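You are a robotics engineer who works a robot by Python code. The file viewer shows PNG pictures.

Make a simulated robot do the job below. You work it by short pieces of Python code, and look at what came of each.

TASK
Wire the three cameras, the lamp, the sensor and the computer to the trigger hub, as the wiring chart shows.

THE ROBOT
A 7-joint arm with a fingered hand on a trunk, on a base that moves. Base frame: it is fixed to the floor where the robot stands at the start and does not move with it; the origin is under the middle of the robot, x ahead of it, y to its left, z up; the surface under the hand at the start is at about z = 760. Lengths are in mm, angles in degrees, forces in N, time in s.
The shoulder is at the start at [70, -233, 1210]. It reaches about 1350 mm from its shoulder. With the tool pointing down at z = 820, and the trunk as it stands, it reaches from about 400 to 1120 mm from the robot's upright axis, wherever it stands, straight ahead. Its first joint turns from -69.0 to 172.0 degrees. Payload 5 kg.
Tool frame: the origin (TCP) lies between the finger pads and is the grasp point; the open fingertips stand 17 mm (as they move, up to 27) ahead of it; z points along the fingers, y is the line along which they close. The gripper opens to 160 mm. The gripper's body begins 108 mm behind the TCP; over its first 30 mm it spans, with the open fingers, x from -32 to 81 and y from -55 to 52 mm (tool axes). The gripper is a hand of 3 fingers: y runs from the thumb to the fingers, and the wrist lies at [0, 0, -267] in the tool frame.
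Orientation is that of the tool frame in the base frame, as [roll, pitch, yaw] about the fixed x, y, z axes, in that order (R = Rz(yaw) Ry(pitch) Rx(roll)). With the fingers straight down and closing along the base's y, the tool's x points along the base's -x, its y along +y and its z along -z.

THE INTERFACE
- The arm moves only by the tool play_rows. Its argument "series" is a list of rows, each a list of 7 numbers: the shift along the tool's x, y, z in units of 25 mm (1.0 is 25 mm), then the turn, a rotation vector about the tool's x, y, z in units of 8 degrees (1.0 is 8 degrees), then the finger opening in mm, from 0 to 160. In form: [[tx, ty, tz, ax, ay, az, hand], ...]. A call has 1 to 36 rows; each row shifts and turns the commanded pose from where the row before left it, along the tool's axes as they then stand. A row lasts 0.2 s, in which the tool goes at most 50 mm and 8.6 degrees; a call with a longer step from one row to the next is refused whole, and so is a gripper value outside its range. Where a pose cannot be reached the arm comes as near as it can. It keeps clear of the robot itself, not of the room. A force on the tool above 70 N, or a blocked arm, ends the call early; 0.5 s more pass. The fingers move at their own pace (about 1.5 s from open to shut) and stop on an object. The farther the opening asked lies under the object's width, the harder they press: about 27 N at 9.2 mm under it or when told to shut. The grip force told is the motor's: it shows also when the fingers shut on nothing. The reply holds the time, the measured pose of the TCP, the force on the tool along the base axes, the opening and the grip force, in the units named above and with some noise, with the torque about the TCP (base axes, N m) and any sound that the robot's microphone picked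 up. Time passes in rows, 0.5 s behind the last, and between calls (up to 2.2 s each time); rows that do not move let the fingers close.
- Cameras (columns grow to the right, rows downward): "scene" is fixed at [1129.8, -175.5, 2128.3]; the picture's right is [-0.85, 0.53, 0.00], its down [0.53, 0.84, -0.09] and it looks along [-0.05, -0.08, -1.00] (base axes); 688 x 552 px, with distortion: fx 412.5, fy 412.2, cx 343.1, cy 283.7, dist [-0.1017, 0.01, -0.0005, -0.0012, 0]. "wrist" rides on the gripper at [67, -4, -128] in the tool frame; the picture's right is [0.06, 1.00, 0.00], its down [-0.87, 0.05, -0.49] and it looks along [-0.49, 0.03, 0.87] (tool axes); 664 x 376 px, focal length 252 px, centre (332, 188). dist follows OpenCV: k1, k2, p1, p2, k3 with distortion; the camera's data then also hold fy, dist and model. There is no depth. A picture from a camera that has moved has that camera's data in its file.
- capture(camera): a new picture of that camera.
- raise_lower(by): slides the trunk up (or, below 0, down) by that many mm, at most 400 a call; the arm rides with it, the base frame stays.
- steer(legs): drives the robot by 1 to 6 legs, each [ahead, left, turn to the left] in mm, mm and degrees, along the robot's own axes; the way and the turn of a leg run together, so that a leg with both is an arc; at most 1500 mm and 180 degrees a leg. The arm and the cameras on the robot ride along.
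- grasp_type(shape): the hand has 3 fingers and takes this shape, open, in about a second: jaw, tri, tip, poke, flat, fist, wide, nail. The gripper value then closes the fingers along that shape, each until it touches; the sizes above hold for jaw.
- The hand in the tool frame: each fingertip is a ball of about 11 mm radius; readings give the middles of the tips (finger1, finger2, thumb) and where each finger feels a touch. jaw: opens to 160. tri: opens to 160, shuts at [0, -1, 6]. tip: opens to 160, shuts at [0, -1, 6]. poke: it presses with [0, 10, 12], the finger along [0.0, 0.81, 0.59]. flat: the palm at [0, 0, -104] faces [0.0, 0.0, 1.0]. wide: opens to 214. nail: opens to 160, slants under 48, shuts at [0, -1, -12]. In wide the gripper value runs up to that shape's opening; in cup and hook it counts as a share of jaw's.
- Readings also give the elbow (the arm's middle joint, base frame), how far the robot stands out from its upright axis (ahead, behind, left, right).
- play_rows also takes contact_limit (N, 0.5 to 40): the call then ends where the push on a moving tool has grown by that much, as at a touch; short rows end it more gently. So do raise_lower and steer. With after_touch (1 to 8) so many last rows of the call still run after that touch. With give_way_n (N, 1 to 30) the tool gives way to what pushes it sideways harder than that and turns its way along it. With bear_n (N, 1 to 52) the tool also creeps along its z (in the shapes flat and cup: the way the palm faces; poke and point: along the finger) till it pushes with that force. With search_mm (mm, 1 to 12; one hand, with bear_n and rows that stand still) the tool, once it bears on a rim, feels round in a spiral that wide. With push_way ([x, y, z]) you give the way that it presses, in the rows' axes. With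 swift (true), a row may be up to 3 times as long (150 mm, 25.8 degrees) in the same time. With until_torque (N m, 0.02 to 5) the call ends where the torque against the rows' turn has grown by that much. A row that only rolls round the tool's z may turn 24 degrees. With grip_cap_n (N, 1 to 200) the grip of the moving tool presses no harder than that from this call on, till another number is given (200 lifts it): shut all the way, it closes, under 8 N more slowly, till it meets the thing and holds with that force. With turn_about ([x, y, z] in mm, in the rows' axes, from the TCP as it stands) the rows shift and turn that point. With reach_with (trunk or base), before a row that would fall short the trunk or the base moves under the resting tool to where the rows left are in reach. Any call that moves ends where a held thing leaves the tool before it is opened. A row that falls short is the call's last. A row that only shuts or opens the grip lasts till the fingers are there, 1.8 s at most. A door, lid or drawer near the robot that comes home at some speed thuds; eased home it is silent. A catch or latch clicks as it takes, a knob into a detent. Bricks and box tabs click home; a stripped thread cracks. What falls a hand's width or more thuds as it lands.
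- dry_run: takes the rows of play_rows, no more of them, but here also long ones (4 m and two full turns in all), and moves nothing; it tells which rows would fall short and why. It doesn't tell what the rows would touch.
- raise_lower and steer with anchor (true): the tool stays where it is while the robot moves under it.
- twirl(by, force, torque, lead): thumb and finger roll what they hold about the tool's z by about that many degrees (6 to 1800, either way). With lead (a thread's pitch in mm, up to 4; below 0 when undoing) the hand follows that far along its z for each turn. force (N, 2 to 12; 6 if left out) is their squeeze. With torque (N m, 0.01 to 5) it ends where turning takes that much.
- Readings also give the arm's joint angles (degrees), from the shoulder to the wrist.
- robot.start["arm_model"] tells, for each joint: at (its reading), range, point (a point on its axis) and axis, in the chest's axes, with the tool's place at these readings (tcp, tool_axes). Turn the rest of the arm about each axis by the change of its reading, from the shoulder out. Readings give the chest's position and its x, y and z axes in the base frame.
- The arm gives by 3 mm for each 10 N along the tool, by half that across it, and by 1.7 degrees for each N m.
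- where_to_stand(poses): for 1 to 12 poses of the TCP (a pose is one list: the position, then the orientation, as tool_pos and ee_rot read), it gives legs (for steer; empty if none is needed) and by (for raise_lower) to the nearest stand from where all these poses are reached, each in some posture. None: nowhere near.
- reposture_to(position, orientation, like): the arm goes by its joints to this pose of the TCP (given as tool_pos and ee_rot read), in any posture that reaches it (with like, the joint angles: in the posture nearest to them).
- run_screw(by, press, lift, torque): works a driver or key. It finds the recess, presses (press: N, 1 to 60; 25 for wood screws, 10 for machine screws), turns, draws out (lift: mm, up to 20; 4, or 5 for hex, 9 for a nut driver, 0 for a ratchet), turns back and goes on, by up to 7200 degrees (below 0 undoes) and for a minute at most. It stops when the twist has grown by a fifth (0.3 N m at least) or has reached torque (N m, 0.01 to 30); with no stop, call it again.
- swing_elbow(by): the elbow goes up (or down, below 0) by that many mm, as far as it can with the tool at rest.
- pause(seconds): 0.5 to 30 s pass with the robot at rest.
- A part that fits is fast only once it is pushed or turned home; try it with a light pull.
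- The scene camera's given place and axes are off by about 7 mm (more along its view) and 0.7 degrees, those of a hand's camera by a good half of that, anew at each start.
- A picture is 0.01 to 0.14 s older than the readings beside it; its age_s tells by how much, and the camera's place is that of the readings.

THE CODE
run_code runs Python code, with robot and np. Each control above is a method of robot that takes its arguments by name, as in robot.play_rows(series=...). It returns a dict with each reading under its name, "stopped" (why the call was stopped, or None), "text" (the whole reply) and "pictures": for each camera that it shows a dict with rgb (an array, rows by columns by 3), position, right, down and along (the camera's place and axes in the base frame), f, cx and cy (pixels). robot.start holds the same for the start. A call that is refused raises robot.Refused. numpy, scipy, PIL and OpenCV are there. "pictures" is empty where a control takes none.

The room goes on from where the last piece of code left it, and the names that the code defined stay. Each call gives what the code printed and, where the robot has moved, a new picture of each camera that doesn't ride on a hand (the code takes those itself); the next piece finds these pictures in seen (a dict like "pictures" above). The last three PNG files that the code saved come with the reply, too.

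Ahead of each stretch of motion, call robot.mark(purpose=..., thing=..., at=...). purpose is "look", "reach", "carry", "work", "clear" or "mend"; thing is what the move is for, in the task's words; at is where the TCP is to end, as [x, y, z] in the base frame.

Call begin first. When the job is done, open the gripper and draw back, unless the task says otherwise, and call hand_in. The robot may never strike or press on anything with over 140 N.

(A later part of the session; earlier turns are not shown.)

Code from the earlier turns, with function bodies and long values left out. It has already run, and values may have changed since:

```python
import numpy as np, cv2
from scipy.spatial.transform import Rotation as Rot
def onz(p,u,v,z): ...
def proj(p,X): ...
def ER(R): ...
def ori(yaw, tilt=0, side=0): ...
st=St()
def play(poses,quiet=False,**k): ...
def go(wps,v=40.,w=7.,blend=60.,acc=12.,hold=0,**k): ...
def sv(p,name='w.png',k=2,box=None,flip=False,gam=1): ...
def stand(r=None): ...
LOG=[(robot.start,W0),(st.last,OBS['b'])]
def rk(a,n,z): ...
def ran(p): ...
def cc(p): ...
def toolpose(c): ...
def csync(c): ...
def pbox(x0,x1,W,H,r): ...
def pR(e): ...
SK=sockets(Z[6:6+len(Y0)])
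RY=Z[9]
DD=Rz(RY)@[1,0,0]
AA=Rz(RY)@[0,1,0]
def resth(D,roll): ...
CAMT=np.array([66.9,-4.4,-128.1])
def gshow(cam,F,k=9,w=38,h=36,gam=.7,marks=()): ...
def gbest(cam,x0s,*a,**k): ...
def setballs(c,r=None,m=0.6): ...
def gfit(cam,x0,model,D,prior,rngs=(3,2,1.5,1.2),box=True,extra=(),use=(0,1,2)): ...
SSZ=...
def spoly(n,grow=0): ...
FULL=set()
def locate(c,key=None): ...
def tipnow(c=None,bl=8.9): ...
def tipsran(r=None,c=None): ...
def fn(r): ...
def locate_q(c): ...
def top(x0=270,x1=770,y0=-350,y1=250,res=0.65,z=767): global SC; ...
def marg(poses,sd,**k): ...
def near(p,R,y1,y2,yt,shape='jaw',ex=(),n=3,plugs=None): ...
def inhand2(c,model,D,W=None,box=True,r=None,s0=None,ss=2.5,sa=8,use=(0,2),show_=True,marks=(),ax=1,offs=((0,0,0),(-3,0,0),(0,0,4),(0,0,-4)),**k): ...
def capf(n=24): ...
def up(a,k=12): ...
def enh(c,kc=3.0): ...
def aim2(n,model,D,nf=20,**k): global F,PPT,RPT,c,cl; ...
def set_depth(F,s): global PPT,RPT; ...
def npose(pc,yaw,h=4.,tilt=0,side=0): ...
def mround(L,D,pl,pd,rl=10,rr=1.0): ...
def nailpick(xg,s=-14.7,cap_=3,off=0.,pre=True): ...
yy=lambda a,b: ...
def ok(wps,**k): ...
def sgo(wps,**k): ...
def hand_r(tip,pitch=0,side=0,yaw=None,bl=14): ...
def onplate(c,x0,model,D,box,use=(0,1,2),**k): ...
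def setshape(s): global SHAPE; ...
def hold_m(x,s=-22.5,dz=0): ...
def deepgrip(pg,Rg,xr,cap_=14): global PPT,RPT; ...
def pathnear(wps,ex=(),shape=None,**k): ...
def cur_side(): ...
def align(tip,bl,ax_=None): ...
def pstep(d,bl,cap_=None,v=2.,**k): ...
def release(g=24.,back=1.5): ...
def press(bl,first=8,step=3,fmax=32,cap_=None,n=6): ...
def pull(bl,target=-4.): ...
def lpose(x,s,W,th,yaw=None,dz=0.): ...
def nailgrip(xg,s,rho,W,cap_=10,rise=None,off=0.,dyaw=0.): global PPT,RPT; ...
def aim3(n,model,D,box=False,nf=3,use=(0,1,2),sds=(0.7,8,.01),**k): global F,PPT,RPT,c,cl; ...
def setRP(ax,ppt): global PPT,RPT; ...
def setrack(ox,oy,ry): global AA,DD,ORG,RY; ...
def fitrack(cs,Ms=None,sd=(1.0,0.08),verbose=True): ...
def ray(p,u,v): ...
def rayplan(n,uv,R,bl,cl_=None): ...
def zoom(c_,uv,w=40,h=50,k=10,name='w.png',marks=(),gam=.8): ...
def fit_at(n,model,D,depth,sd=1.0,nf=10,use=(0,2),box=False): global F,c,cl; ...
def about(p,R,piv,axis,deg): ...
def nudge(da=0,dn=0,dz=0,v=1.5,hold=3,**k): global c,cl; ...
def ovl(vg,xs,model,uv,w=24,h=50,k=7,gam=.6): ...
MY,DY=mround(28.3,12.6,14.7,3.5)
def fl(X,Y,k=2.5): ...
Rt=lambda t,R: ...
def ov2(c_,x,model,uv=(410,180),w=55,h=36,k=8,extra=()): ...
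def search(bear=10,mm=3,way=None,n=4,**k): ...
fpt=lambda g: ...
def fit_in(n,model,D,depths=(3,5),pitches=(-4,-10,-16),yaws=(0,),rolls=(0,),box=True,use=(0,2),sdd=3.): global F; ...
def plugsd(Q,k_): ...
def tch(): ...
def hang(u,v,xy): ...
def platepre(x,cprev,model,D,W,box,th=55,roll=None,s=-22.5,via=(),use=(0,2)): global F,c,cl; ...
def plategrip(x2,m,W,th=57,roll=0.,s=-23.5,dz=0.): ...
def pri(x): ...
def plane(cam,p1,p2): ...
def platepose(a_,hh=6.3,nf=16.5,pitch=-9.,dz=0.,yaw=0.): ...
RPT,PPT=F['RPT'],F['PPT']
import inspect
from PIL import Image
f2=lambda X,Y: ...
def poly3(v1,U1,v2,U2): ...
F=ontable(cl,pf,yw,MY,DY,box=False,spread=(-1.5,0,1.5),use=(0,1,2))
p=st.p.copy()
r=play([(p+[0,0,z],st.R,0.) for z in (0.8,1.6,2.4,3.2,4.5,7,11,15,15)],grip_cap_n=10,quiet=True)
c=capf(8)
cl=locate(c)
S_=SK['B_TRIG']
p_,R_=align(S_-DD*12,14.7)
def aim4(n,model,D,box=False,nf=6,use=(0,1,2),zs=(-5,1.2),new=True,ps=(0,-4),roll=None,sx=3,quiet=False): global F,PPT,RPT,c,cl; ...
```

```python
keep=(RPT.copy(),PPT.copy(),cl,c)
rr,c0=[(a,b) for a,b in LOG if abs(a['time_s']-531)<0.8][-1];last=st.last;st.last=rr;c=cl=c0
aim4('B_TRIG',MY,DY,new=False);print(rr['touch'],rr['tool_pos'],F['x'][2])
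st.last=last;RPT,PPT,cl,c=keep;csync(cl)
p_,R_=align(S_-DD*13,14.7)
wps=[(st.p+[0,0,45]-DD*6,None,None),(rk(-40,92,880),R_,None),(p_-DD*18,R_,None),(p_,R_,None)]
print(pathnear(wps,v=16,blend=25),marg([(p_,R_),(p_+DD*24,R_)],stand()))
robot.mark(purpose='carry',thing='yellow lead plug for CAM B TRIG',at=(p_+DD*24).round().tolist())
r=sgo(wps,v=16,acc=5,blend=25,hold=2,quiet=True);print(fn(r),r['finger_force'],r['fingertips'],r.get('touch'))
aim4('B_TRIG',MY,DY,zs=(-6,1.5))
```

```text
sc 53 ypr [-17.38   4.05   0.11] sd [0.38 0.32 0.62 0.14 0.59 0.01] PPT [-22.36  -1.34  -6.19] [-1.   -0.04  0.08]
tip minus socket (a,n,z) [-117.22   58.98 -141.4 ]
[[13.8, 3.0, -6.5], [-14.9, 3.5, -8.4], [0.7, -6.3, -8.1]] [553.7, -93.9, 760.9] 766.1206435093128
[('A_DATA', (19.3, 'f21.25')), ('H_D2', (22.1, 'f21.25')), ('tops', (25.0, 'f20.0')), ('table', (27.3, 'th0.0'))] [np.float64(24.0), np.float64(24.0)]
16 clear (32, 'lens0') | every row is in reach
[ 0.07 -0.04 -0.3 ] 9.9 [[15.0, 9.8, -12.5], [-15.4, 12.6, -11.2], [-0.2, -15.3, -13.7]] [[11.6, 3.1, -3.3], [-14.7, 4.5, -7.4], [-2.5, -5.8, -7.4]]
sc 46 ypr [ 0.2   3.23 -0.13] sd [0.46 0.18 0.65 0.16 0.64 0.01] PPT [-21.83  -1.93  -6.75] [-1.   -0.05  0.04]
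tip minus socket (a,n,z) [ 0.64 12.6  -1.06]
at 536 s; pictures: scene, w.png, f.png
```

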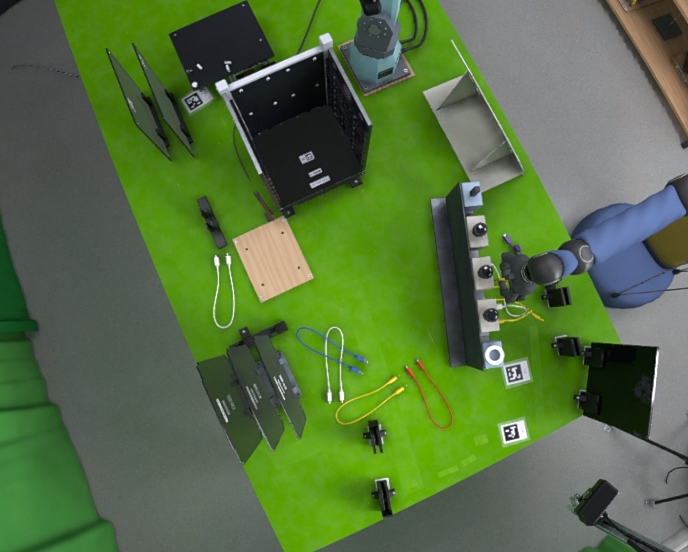

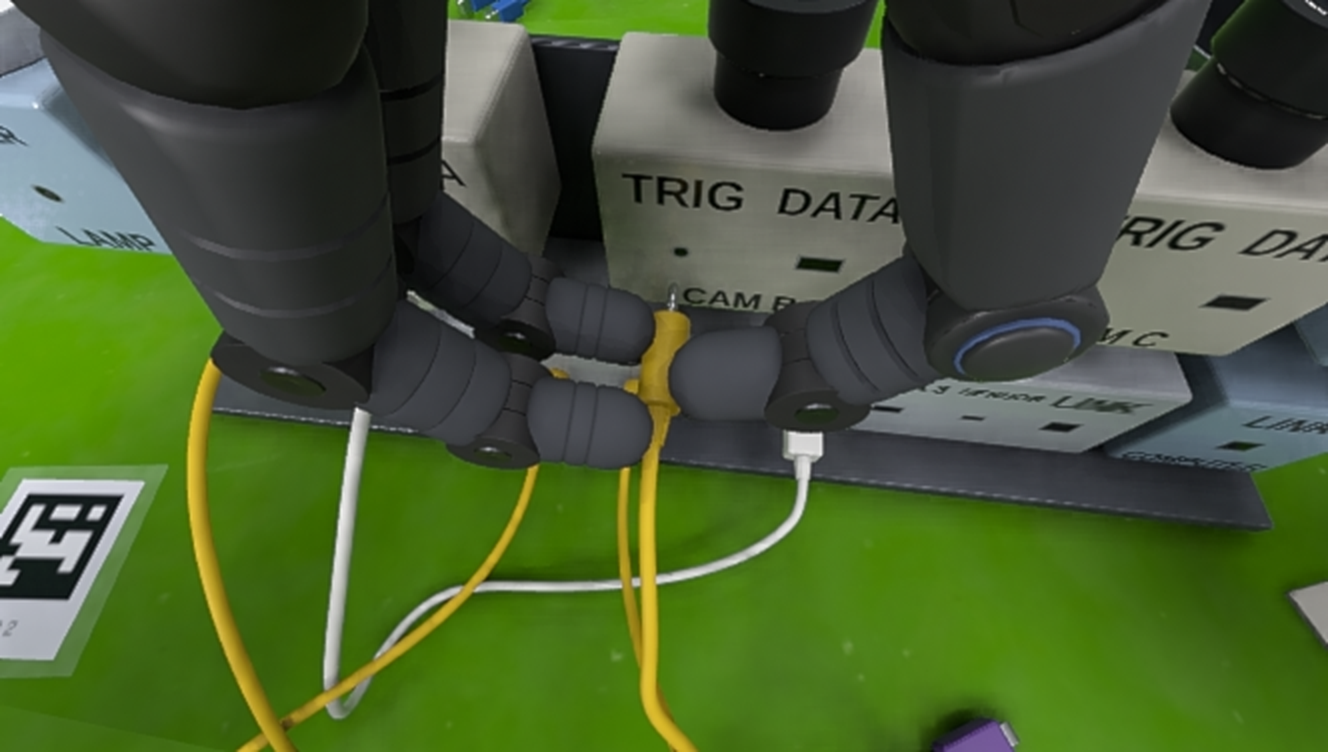

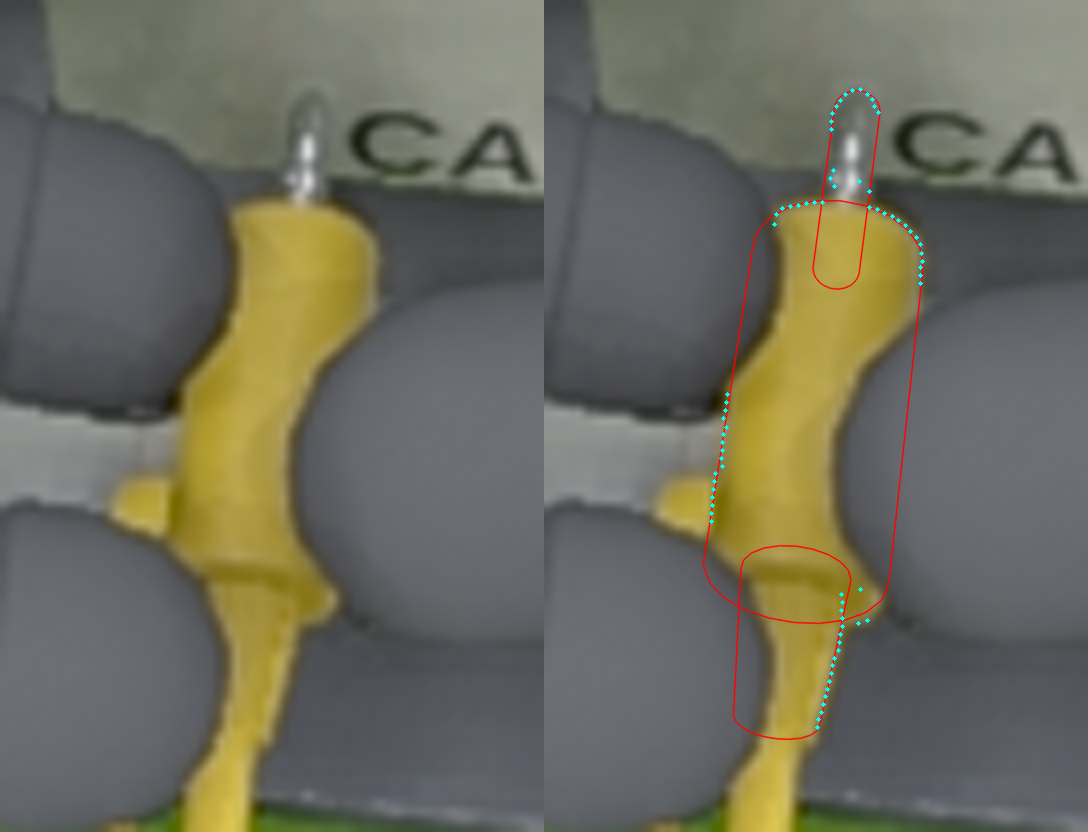

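```python
tipT=PPT+RPT[:,0]*14.7;oT=CAMT;d=(tipT-oT);d/=np.linalg.norm(d);tipT2=tipT+d*(-6.9-tipT[2])/d[2];print(tipT,tipT2)
setRP([-1,-0.053,-0.02],tipT2-14.7*np.array([-1,-0.053,-0.02]))
p_,R_=align(S_-DD*2.5,14.7)
robot.mark(purpose='work',thing='yellow lead plug into CAM B TRIG',at=(p_+DD*14).round().tolist())
r=go([(p_,R_,None),(p_+DD*4.5,R_,None)],v=2.5,acc=2,blend=1,hold=3,quiet=True);c=capf(6);cl=locate(c)
print(fn(r),r['finger_force'],r.get('touch'),(ran(tipnow(cl,14.7))-ran(S_)).round(1))
zoom(cl,f2(665,325),w=36,h=46,k=9,name='z.png',marks=proj(cc(cl),S_));
```

```text
[-36.5   -2.69  -6.19] [-35.89  -2.7   -6.9 ]
sockets ['C_DATA', 'H_D3', 'H_SENS', 'H_LINK', 'PC'] shift [ 1.96 -0.05 -0.14  0.    0.03  0.1 ] res 0.14721936330784047
[-0.15  0.5  -0.76] 10.0 [[11.0, 3.8, -2.5], [-14.7, 3.8, -8.1], [-3.7, -5.8, -4.6]] [-0.4 -1.8 -0.1]
at 539 s; pictures: scene, z.png
```

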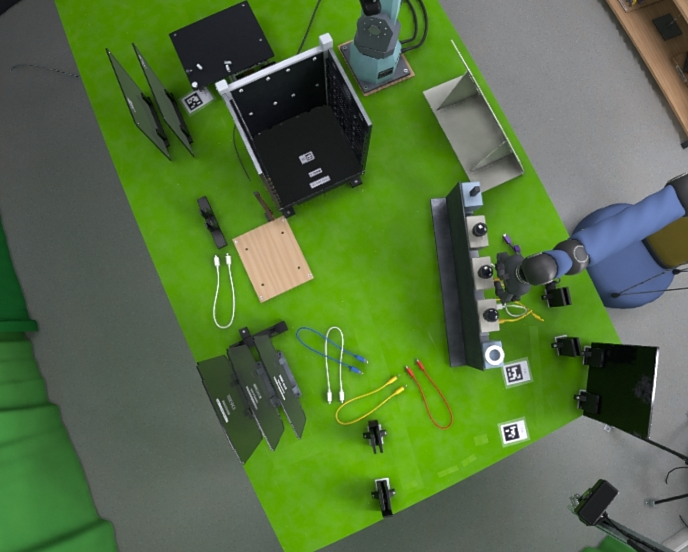

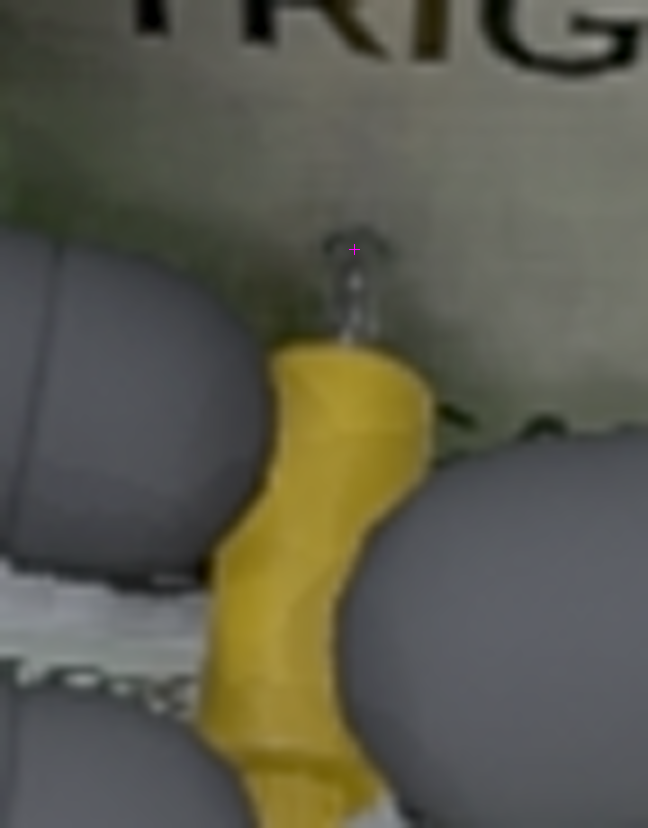

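```python
c1=pstep(3.5,14.7);ims=[c1]
if fn(st.last)[1]<2.5: ims.append(pstep(5,14.7))
Image.fromarray(np.hstack([zoom(c_,f2(665,340),w=30,h=50,k=7,name=None) for c_ in ims])).save('z.png');print(st.last['fingertips'])
```

```text
t 539.4 F [-0.5  3.4 -1. ] gf 10.2 depth [ 0.2 -5.1 -0.5] f2 [ 34.4  16.2 910.7] [[11.0, 3.2, -2.8], [-13.6, 3.9, -7.1], [-3.4, -5.6, -4.5]] None
[[15.0, 9.8, -12.5], [-15.2, 10.6, -11.2], [-0.2, -15.3, -13.7]]
at 539 s; pictures: scene, z.png
```

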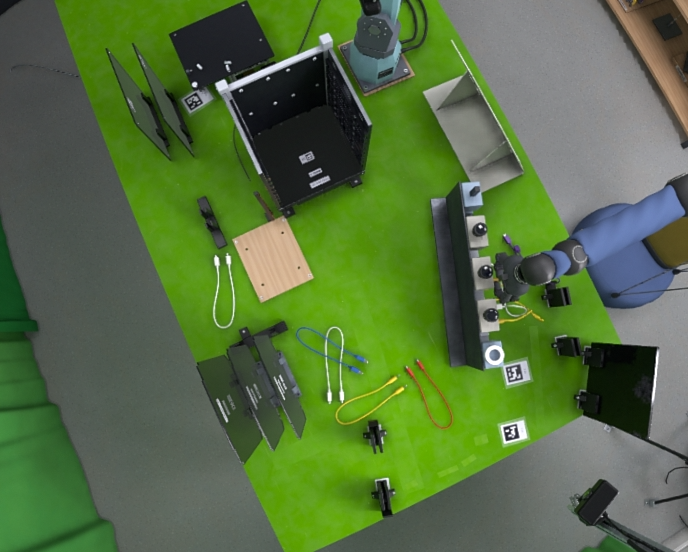

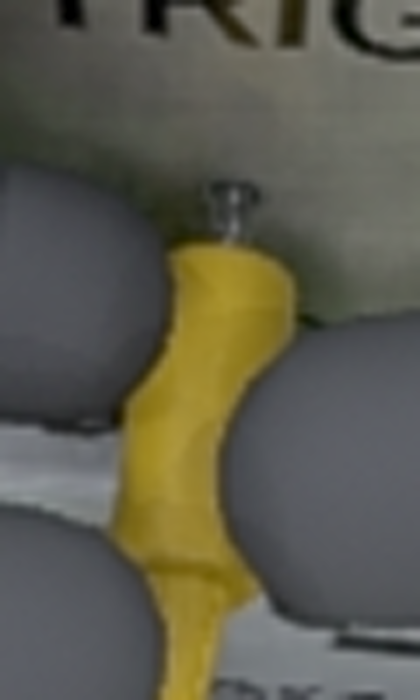

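```python
c2=nudge(0,2.5,-0.4);print((ran(tipnow(cl,14.7))-ran(S_)).round(1),st.last['fingertips'])
Image.fromarray(np.hstack([zoom(c_,f2(665,340),w=30,h=50,k=8,name=None) for c_ in (c1,c2)])).save('z.png')
```

```text
t 540.5 F [-1.   3.1 -0.8] gf 9.9 tcp [ 22.7  28.1 899.5] cmd [ 22.9  28.1 899.9] [[11.5, 2.8, -2.7], [-13.1, 3.8, -7.0], [-2.5, -5.8, -5.3]] None
[-0.1 -8.  -0.7] [[15.0, 9.8, -12.5], [-15.2, 10.6, -11.2], [-0.2, -15.3, -13.7]]
at 541 s; pictures: scene, z.png
```

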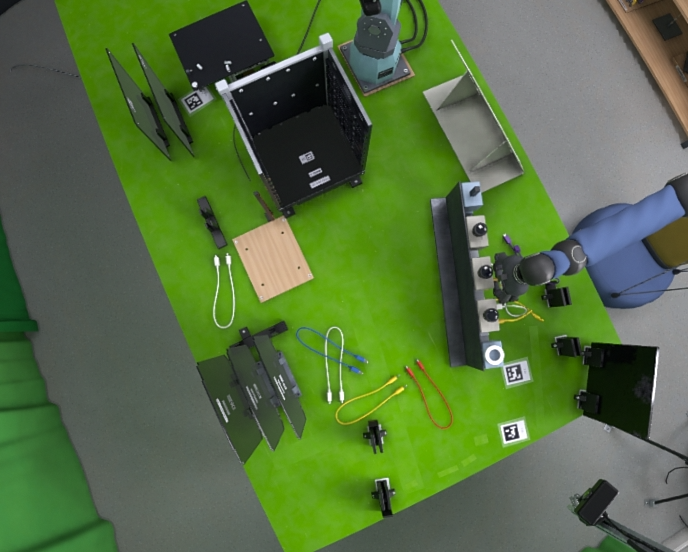

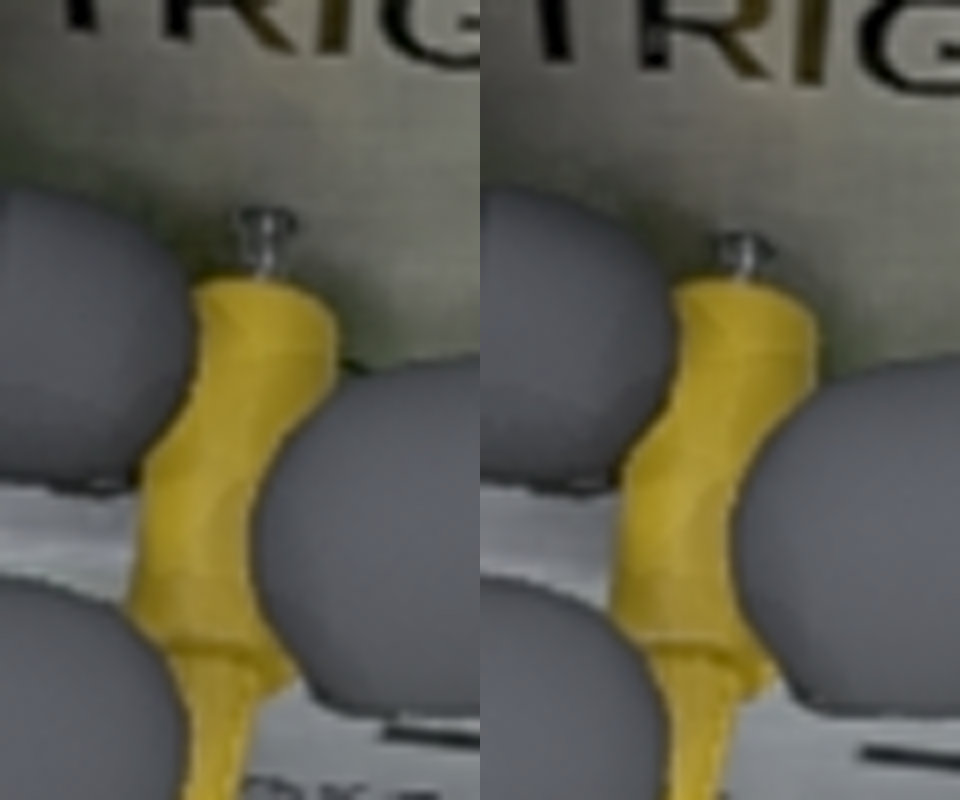

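```python
c3=nudge(-0.3,2.6,0);print((ran(tipnow(cl,14.7))-ran(S_)).round(1),tipsran(c=cl)[1])
f=fn(st.last);pT,RT=toolpose(cl);fr=pT+RT@PPT;print('front',ran(fr))
back=max(f[1],0)/2.0
r=play([(st.p-DD*back,st.R,0.),(st.p-DD*back,st.R,0.)]+[(st.p-DD*back-AA*0.7,st.R,14.)],quiet=True);print(fn(r),r['fingertips'],r.get('touch'))
c=capf(6);cl=locate(c);c4=cl
Image.fromarray(np.hstack([zoom(c_,f2(665,350),w=30,h=50,k=8,name=None) for c_ in (c3,c4)])).save('z.png')
x=fit_in('B_TRIG',MY,DY,depths=(9,11),pitches=(0,-3,-6),box=False)
```

```text
t 541.6 F [-0.1  5.9 -0.2] gf 9.7 tcp [ 22.6  26.5 899.7] cmd [ 22.6  25.5 899.9] [[11.0, 3.1, -2.8], [-13.5, 4.5, -7.2], [-2.3, -5.9, -5.1]] None
[-0.2 -9.6 -0.5] [ 34.03  11.72 910.6 ]
front [ 21.85   5.11 905.91]
[ 0.09  0.27 -0.3 ] [[15.3, 16.9, -11.0], [-14.9, 16.7, -10.8], [0.2, -19.4, -12.8]] None
sockets ['H_D1', 'H_D3', 'H_SENS', 'H_LINK', 'PC'] shift [ 1.21 -0.81  0.9   0.01  0.06 -0.  ] res 0.09025651824384796
sc 93 front [ 22.12   3.97 905.32] ypr [ 0.79 -9.8   0.  ] sd [0.19 0.08 0.28 0.17 1.7  0.01] relief [ 21.63  39.74 899.14]
at 543 s; pictures: scene, z.png, f.png
```

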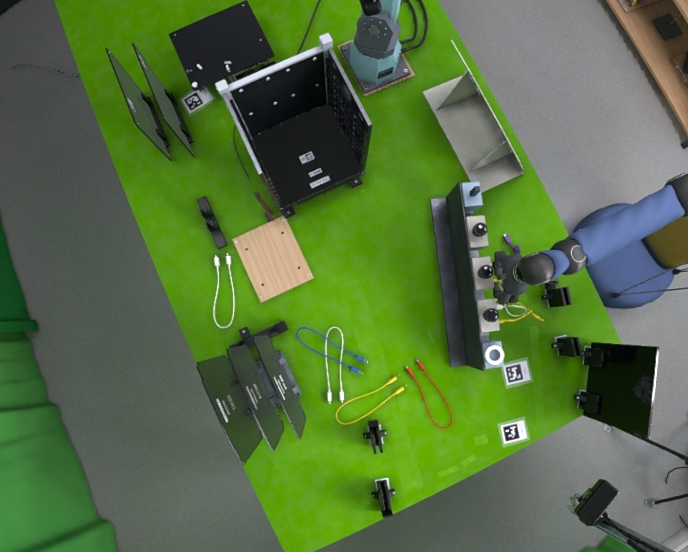

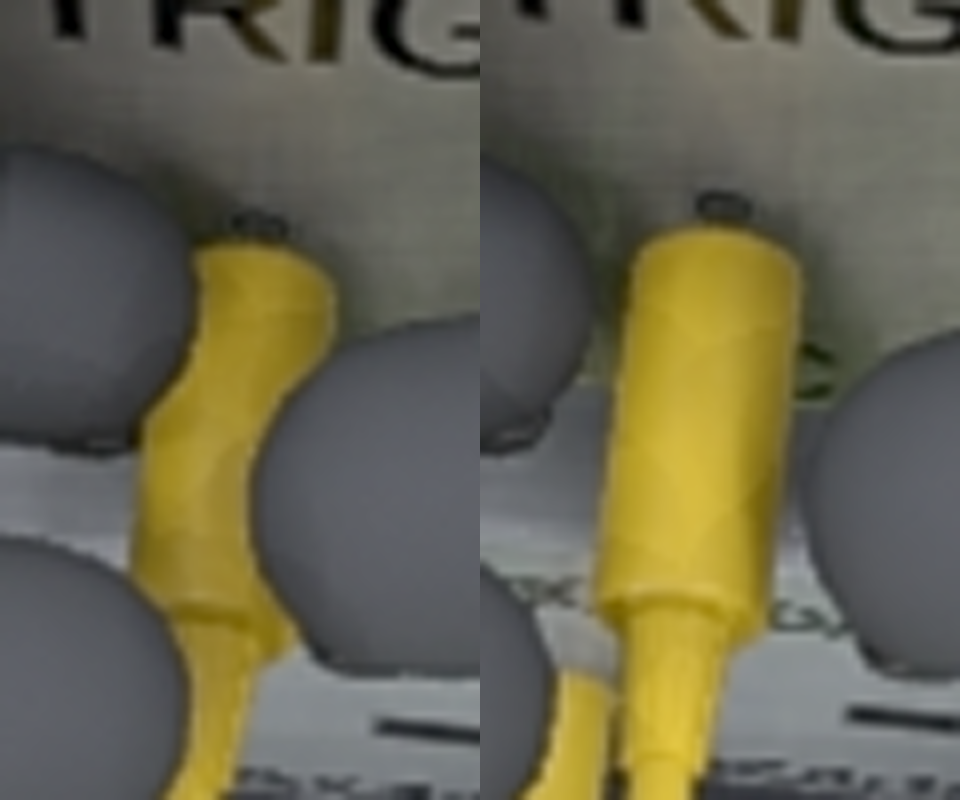

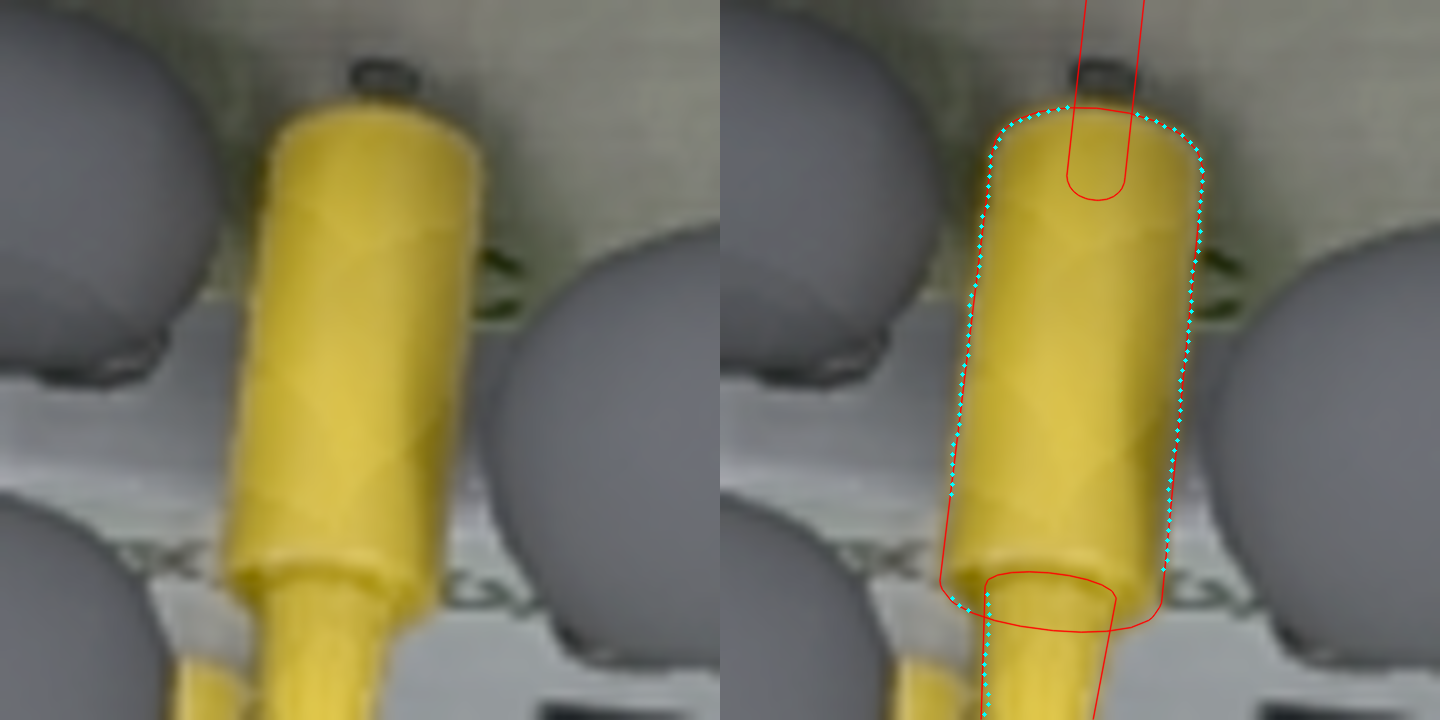

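```python
csync(cl)
def npushpose(n,rear,hw,z=None,yaw=0.,da=0.):
    R=ori(RY+yaw,0);a_,_,z0=ran(SK[n]);e=np.array([-19.7,4.0,-3.2])
    return rk(a_+hw+da,rear,z0-0.8 if z is None else z)-R@e,R
pn,Rn=npushpose('B_TRIG',36.0,4.4,yaw=2)
print(ran(pn),ran(st.p))
robot.mark(purpose='work',thing='press yellow lead plug home in CAM B TRIG',at=(pn+DD*8).round().tolist())
r=go([(st.p-DD*12,None,None),(pn,Rn,None)],v=8,acc=4,blend=6,quiet=True)
r=play([(st.p,st.R,3.)],quiet=True);print(fn(r),r['fingertips'],r.get('touch'),r['finger_force'])
c=capf(6);cl=locate(c);print(ran(toolpose(cl)[0]));zoom(cl,f2(665,310),w=36,h=50,k=9,name='z.png');
```

```text
[ 21.84  55.55 902.49] [ 21.49  27.63 899.19]
[0.41 0.09 0.23] [[14.9, 6.7, -13.2], [-15.1, 7.8, -11.9], [0.2, -9.3, -15.1]] [None, [-20.5, -0.4, -2.2], None] 9.5
sockets ['POWER', 'B_DATA', 'C_DATA', 'H_SENS', 'H_LINK', 'PC'] shift [ 1.88 -0.65 -0.71 -0.02 -0.04  0.03] res 0.2105297045838057
[ 22.93  55.62 902.36]
at 546 s; pictures: scene, z.png
```

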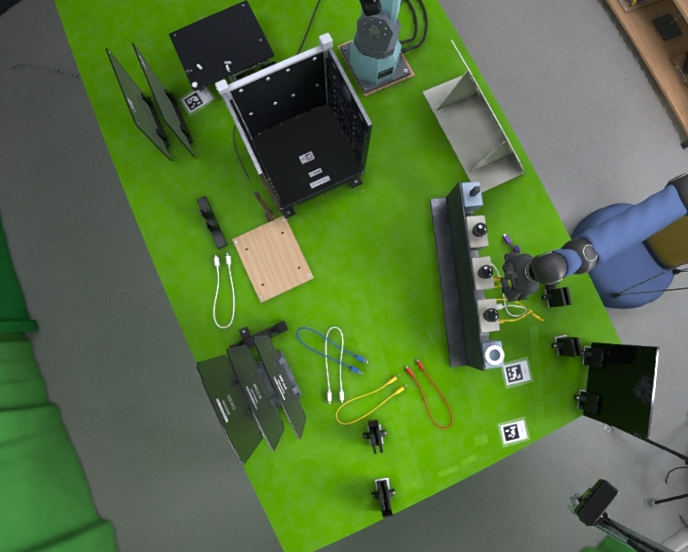

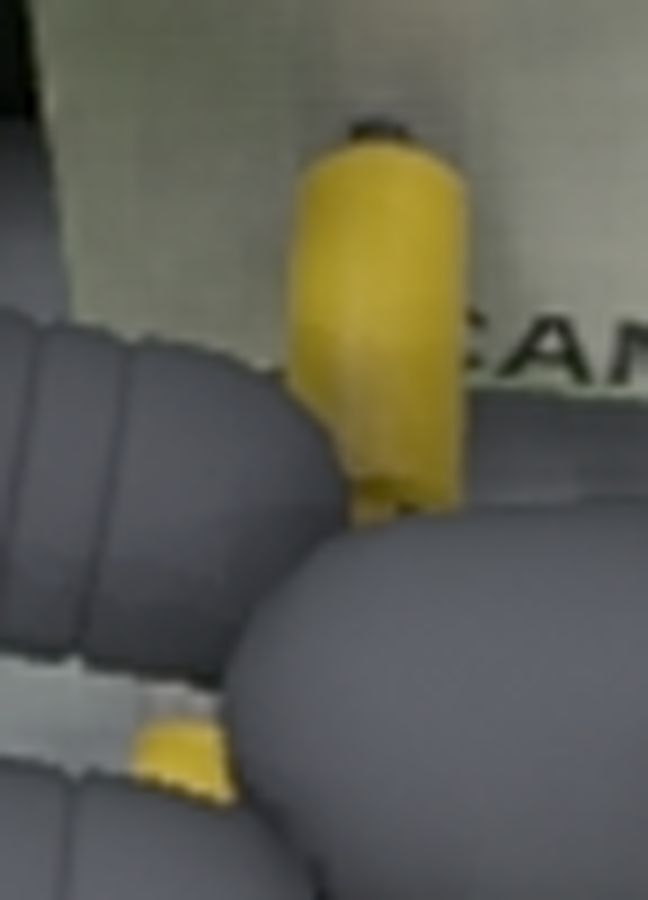

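```python
c1=nudge(2.2,5,0,v=2,hold=2);print(tch())
c2=nudge(0,4,0,v=2,hold=2) if fn(st.last)[1]<9 and not st.last.get('heard') else c1
Image.fromarray(np.hstack([zoom(c_,f2(665,310),w=26,h=45,k=8,name=None) for c_ in (c1,c2)])).save('z.png')
```

```text
t 546.9 F [ 1.6 10.9  0.7] gf 9.8 tcp [ 24.9  54.1 901.7] cmd [ 24.   50.5 902.5] [None, [-20.0, 0.0, -4.4], None] None
[None, array([ 25.7,  34. , 905.9]), None]
at 549 s; pictures: scene, z.png
```

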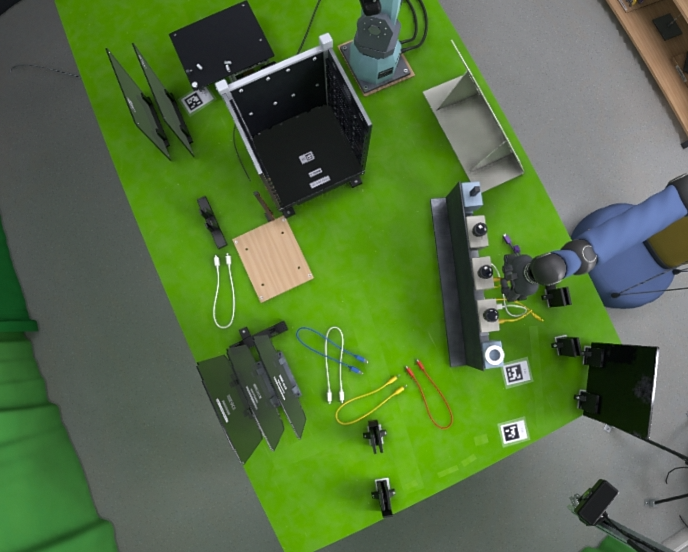

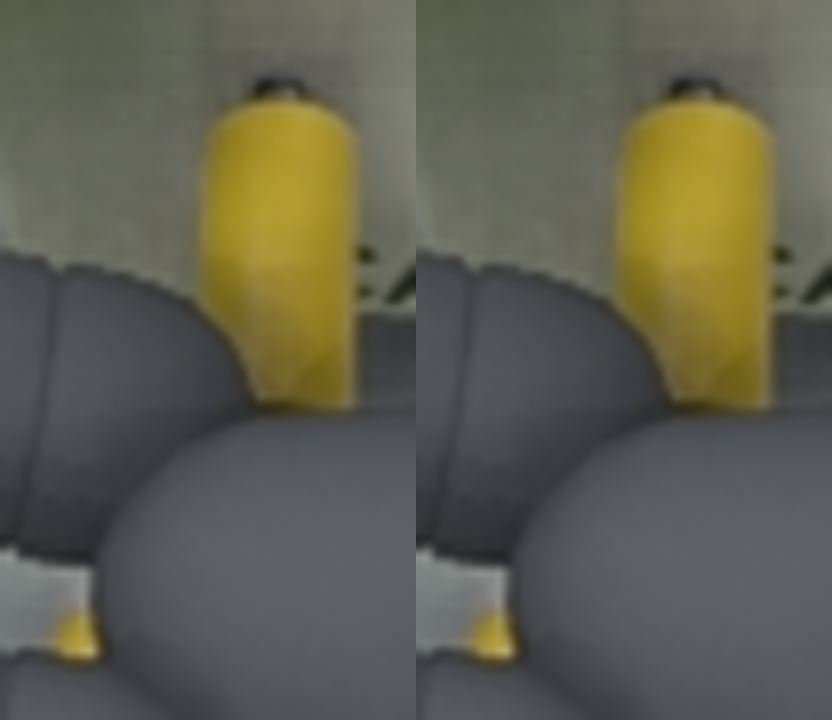

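```python
c1=nudge(1.6,1.0,0,v=1.5,hold=2);print(tch())
Image.fromarray(np.hstack([zoom(c_,f2(665,310),w=26,h=45,k=8,name=None) for c_ in (c2,c1)])).save('z.png')
```

```text
t 552.2 F [ 1.  11.8  0.2] gf 10.3 tcp [ 26.6  52.7 901.6] cmd [ 25.6  49.5 902.5] [None, [-18.4, -2.2, -3.6], None] None
[None, array([ 25.1,  34.2, 905. ]), None]
at 555 s; pictures: scene, z.png
```

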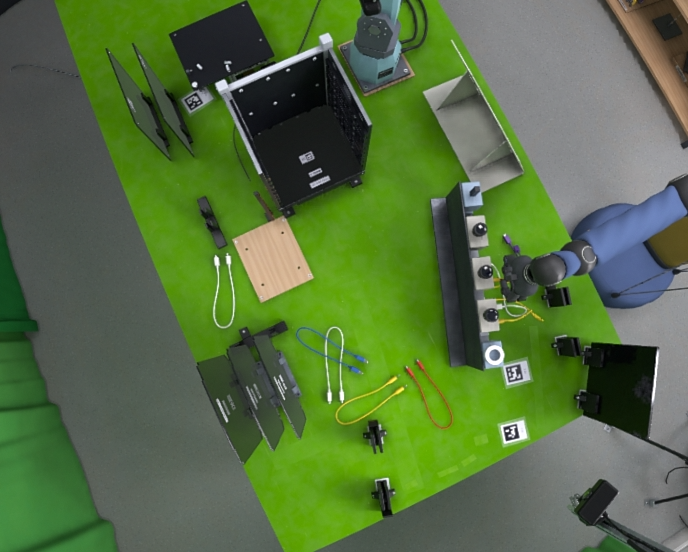

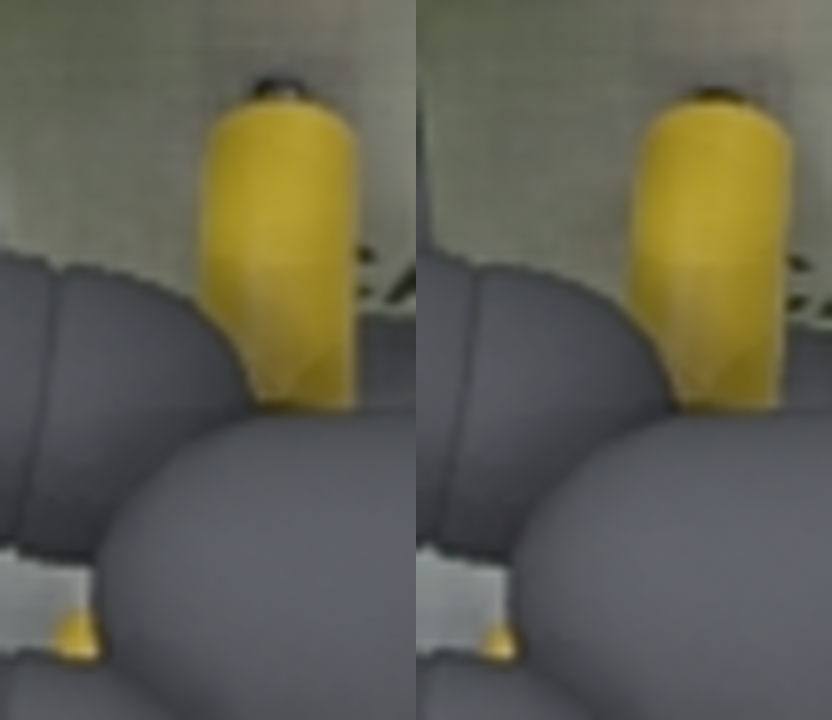

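```python
ims=[nudge(0.8,3.5,0,v=2,hold=2)]
if not st.last.get('heard') and fn(st.last)[1]<17: ims.append(nudge(0,2.5,0,v=2,hold=2))
Image.fromarray(np.hstack([zoom(c_,f2(665,310),w=26,h=45,k=8,name=None) for c_ in ims])).save('z.png');print(tch())
```

```text
t 557.5 F [ 1.5 10.9  0.7] gf 10.4 tcp [ 27.2  48.8 901.5] cmd [ 26.4  46.  902.5] [None, [-18.7, -2.0, -5.7], None] snap
[None, array([ 25.9,  30. , 907.1]), None]
at 560 s; pictures: scene, z.png
```

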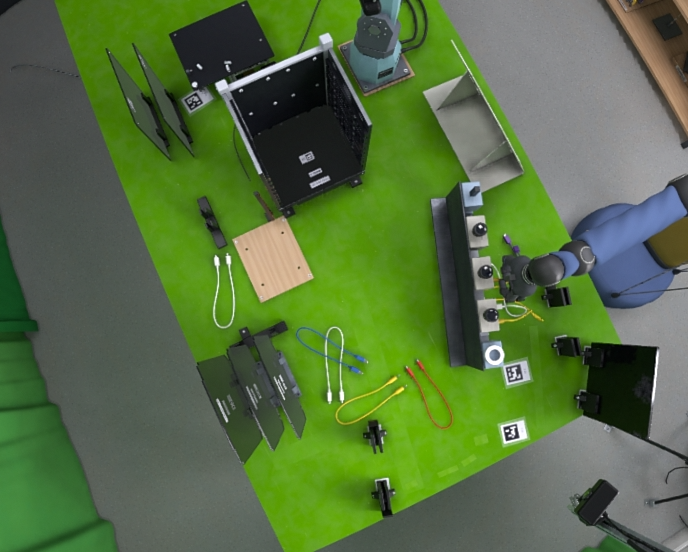

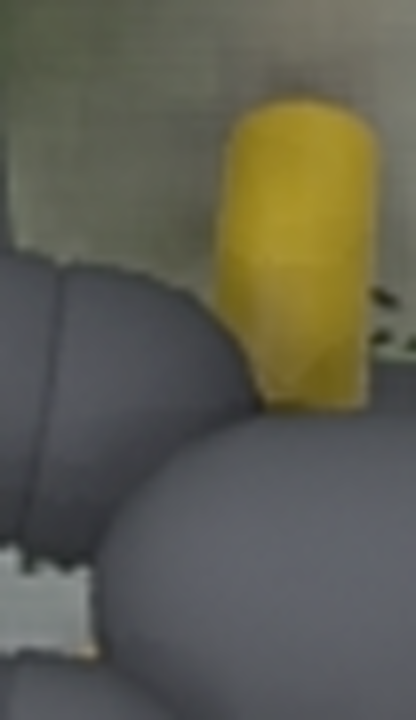

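```python
FULL.add('B_TRIG')
top(330,700,-280,170,0.45)
print([ran(np.array(onz(seen['scene'],u,v,767))).round() for u,v in [(507,238),(517,248)]])
```

```text
[array([-125.,  128.,  767.]), array([-87., 159., 767.])]
at 564 s; pictures: o.png
```

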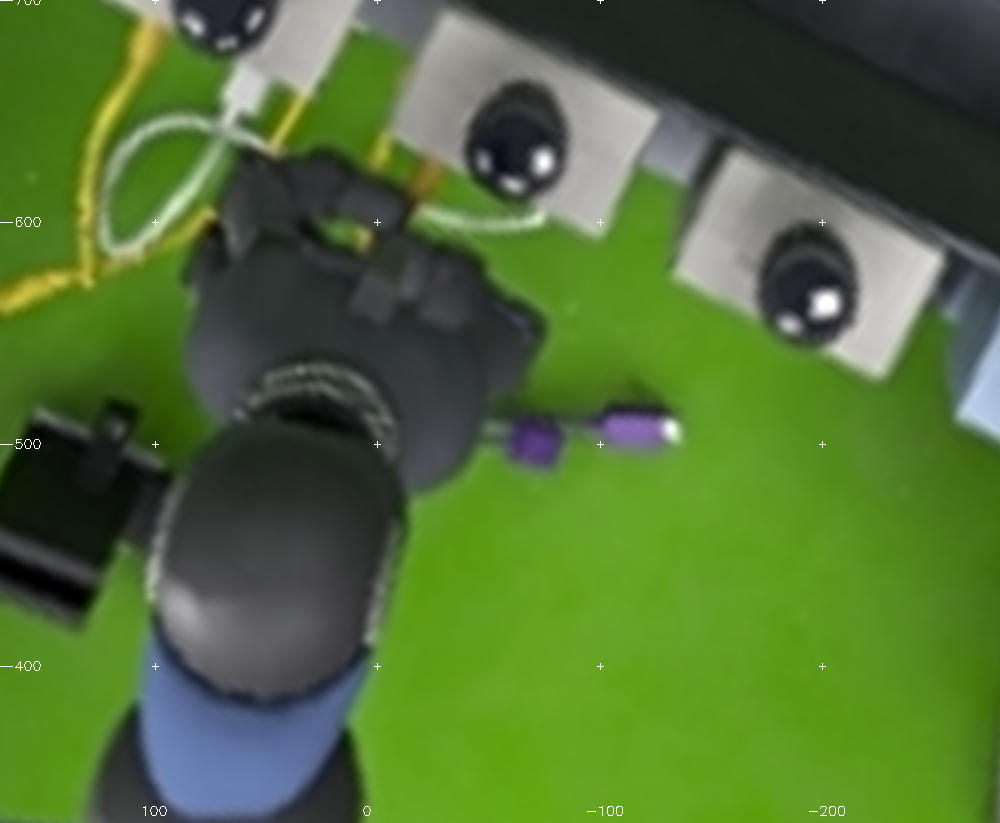

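```python
p1=np.array([500,-115,880.]);R1=ori(-60,0)
print(marg([(p1,R1)],stand()),marg([(np.array([507,-100,760.]),ori(-90))],stand()))
wps=[(st.p-DD*5,None,3.),(st.p-DD*6+[0,0,2],None,18.),(st.p-DD*22+[0,0,26],None,20.),(rk(-50,115,925),ori(-40),24),(p1,R1,24)]
print(pathnear(wps,shape='nail',v=25,blend=15))
robot.mark(purpose='clear',thing='yellow lead plug in CAM B TRIG',at=p1.round().tolist())
r=play([(st.p-DD*3,st.R,3.),(st.p-DD*5,st.R,3.),(st.p-DD*5,st.R,18.)],quiet=True);print(fn(r),r.get('touch'))
r=sgo([(st.p-DD*14+[0,0,26],None,20.),(rk(-50,115,925),ori(-40),24),(p1,R1,24)],v=28,acc=8,blend=25,hold=2,quiet=True);print(fn(r))
c=capf(6);cl=locate(c);sv(c,'w.png',2,flip=True);LOG.append((st.last,c));top(330,700,-280,170,0.45)
```

```text
[np.float64(24.0)] [np.float64(30.0)]
[('B_TRIG', (10.2, 'thnail')), ('A_DATA', (17.0, 'f21.0')), ('tops', (30.1, 'f21.25')), ('lens0', (77.8, 'f22.0'))]
[0.09 0.27 0.  ] None
11 clear (45, 'lens0') | every row is in reach
[-0.09 -0.2  -0.48]
sockets ['C_DATA', 'H_LINK', 'PC'] shift [ 0.86 -0.6  -0.13  0.04  0.04 -0.  ] res 0.06053513761571594
at 568 s; pictures: scene, w.png, o.png
```

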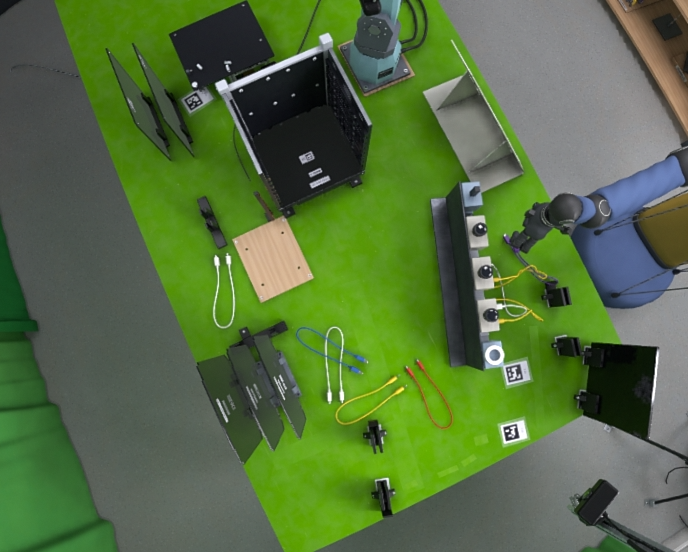

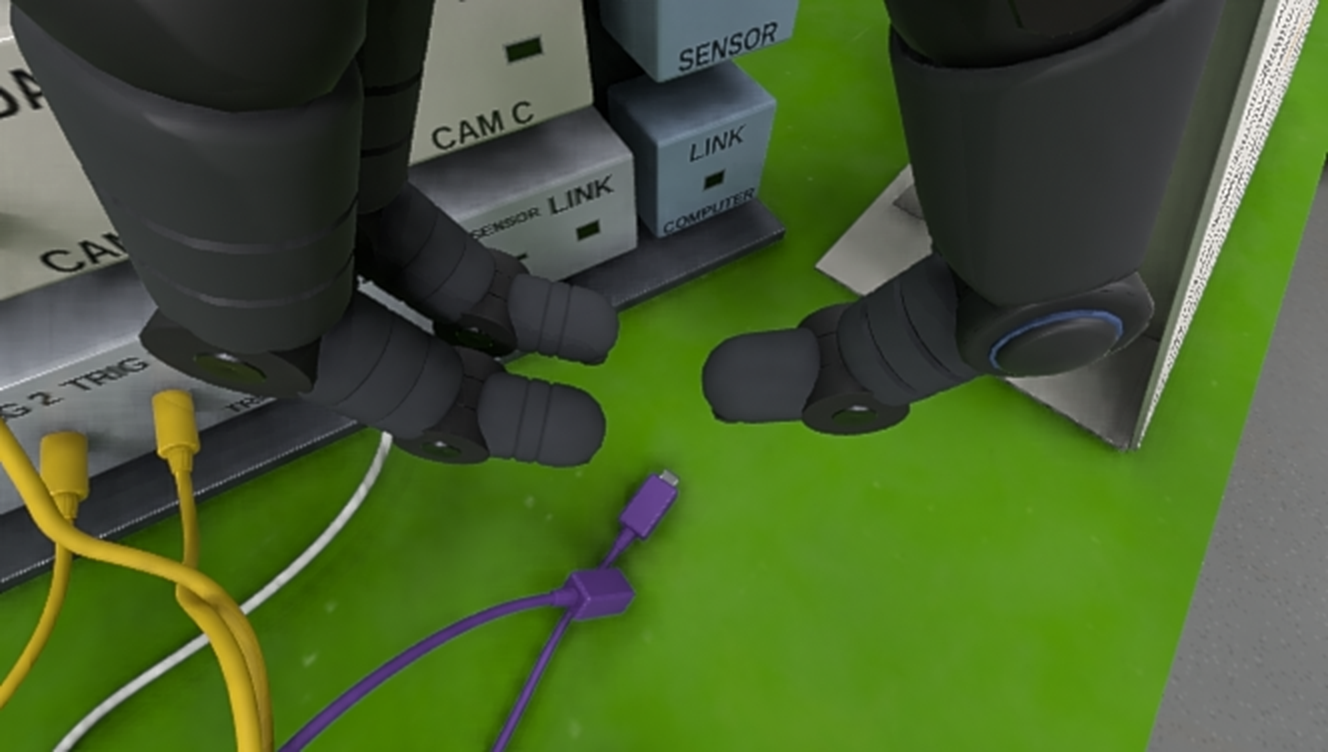

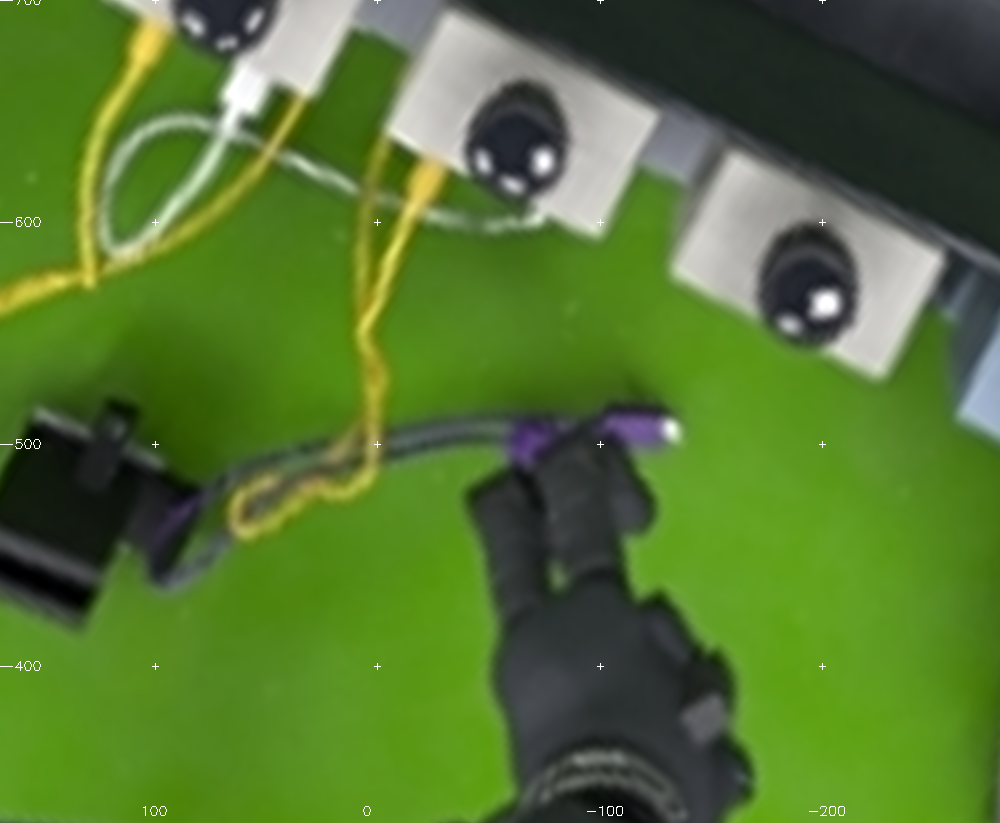

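```python
cP=cl
r1,c1=[(a,b) for a,b in LOG if abs(a['time_s']-526.4)<0.3][-1];r2,c2=[(a,b) for a,b in LOG if abs(a['time_s']-533)<0.7][-1]
c1l,c2l=locate_q(c1),locate_q(c2)
Image.fromarray(np.hstack([zoom(c_,f2(865,545),w=52,h=55,k=6,name=None) for c_ in (c1l,c2l)])).save('z.png')
zoom(cP,f2(610,545),w=45,h=45,k=10,name='y.png')
print(SSZ);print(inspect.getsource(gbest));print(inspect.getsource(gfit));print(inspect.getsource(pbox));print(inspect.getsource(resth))
```

```text
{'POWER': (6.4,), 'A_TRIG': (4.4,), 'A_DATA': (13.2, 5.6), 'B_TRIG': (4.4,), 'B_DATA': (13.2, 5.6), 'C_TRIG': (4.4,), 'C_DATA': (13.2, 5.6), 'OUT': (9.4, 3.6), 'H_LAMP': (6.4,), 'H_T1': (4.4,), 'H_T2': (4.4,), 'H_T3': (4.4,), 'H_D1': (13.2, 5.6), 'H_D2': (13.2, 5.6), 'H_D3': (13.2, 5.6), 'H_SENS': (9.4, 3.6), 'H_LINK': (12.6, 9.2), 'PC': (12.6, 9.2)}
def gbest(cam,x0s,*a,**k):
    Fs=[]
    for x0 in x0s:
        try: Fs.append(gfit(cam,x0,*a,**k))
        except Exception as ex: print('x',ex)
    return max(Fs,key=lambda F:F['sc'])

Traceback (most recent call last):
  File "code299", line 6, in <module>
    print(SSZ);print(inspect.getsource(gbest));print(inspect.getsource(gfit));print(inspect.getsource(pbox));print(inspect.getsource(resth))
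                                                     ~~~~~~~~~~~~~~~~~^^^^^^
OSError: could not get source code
at 568 s; pictures: z.png, y.png
```

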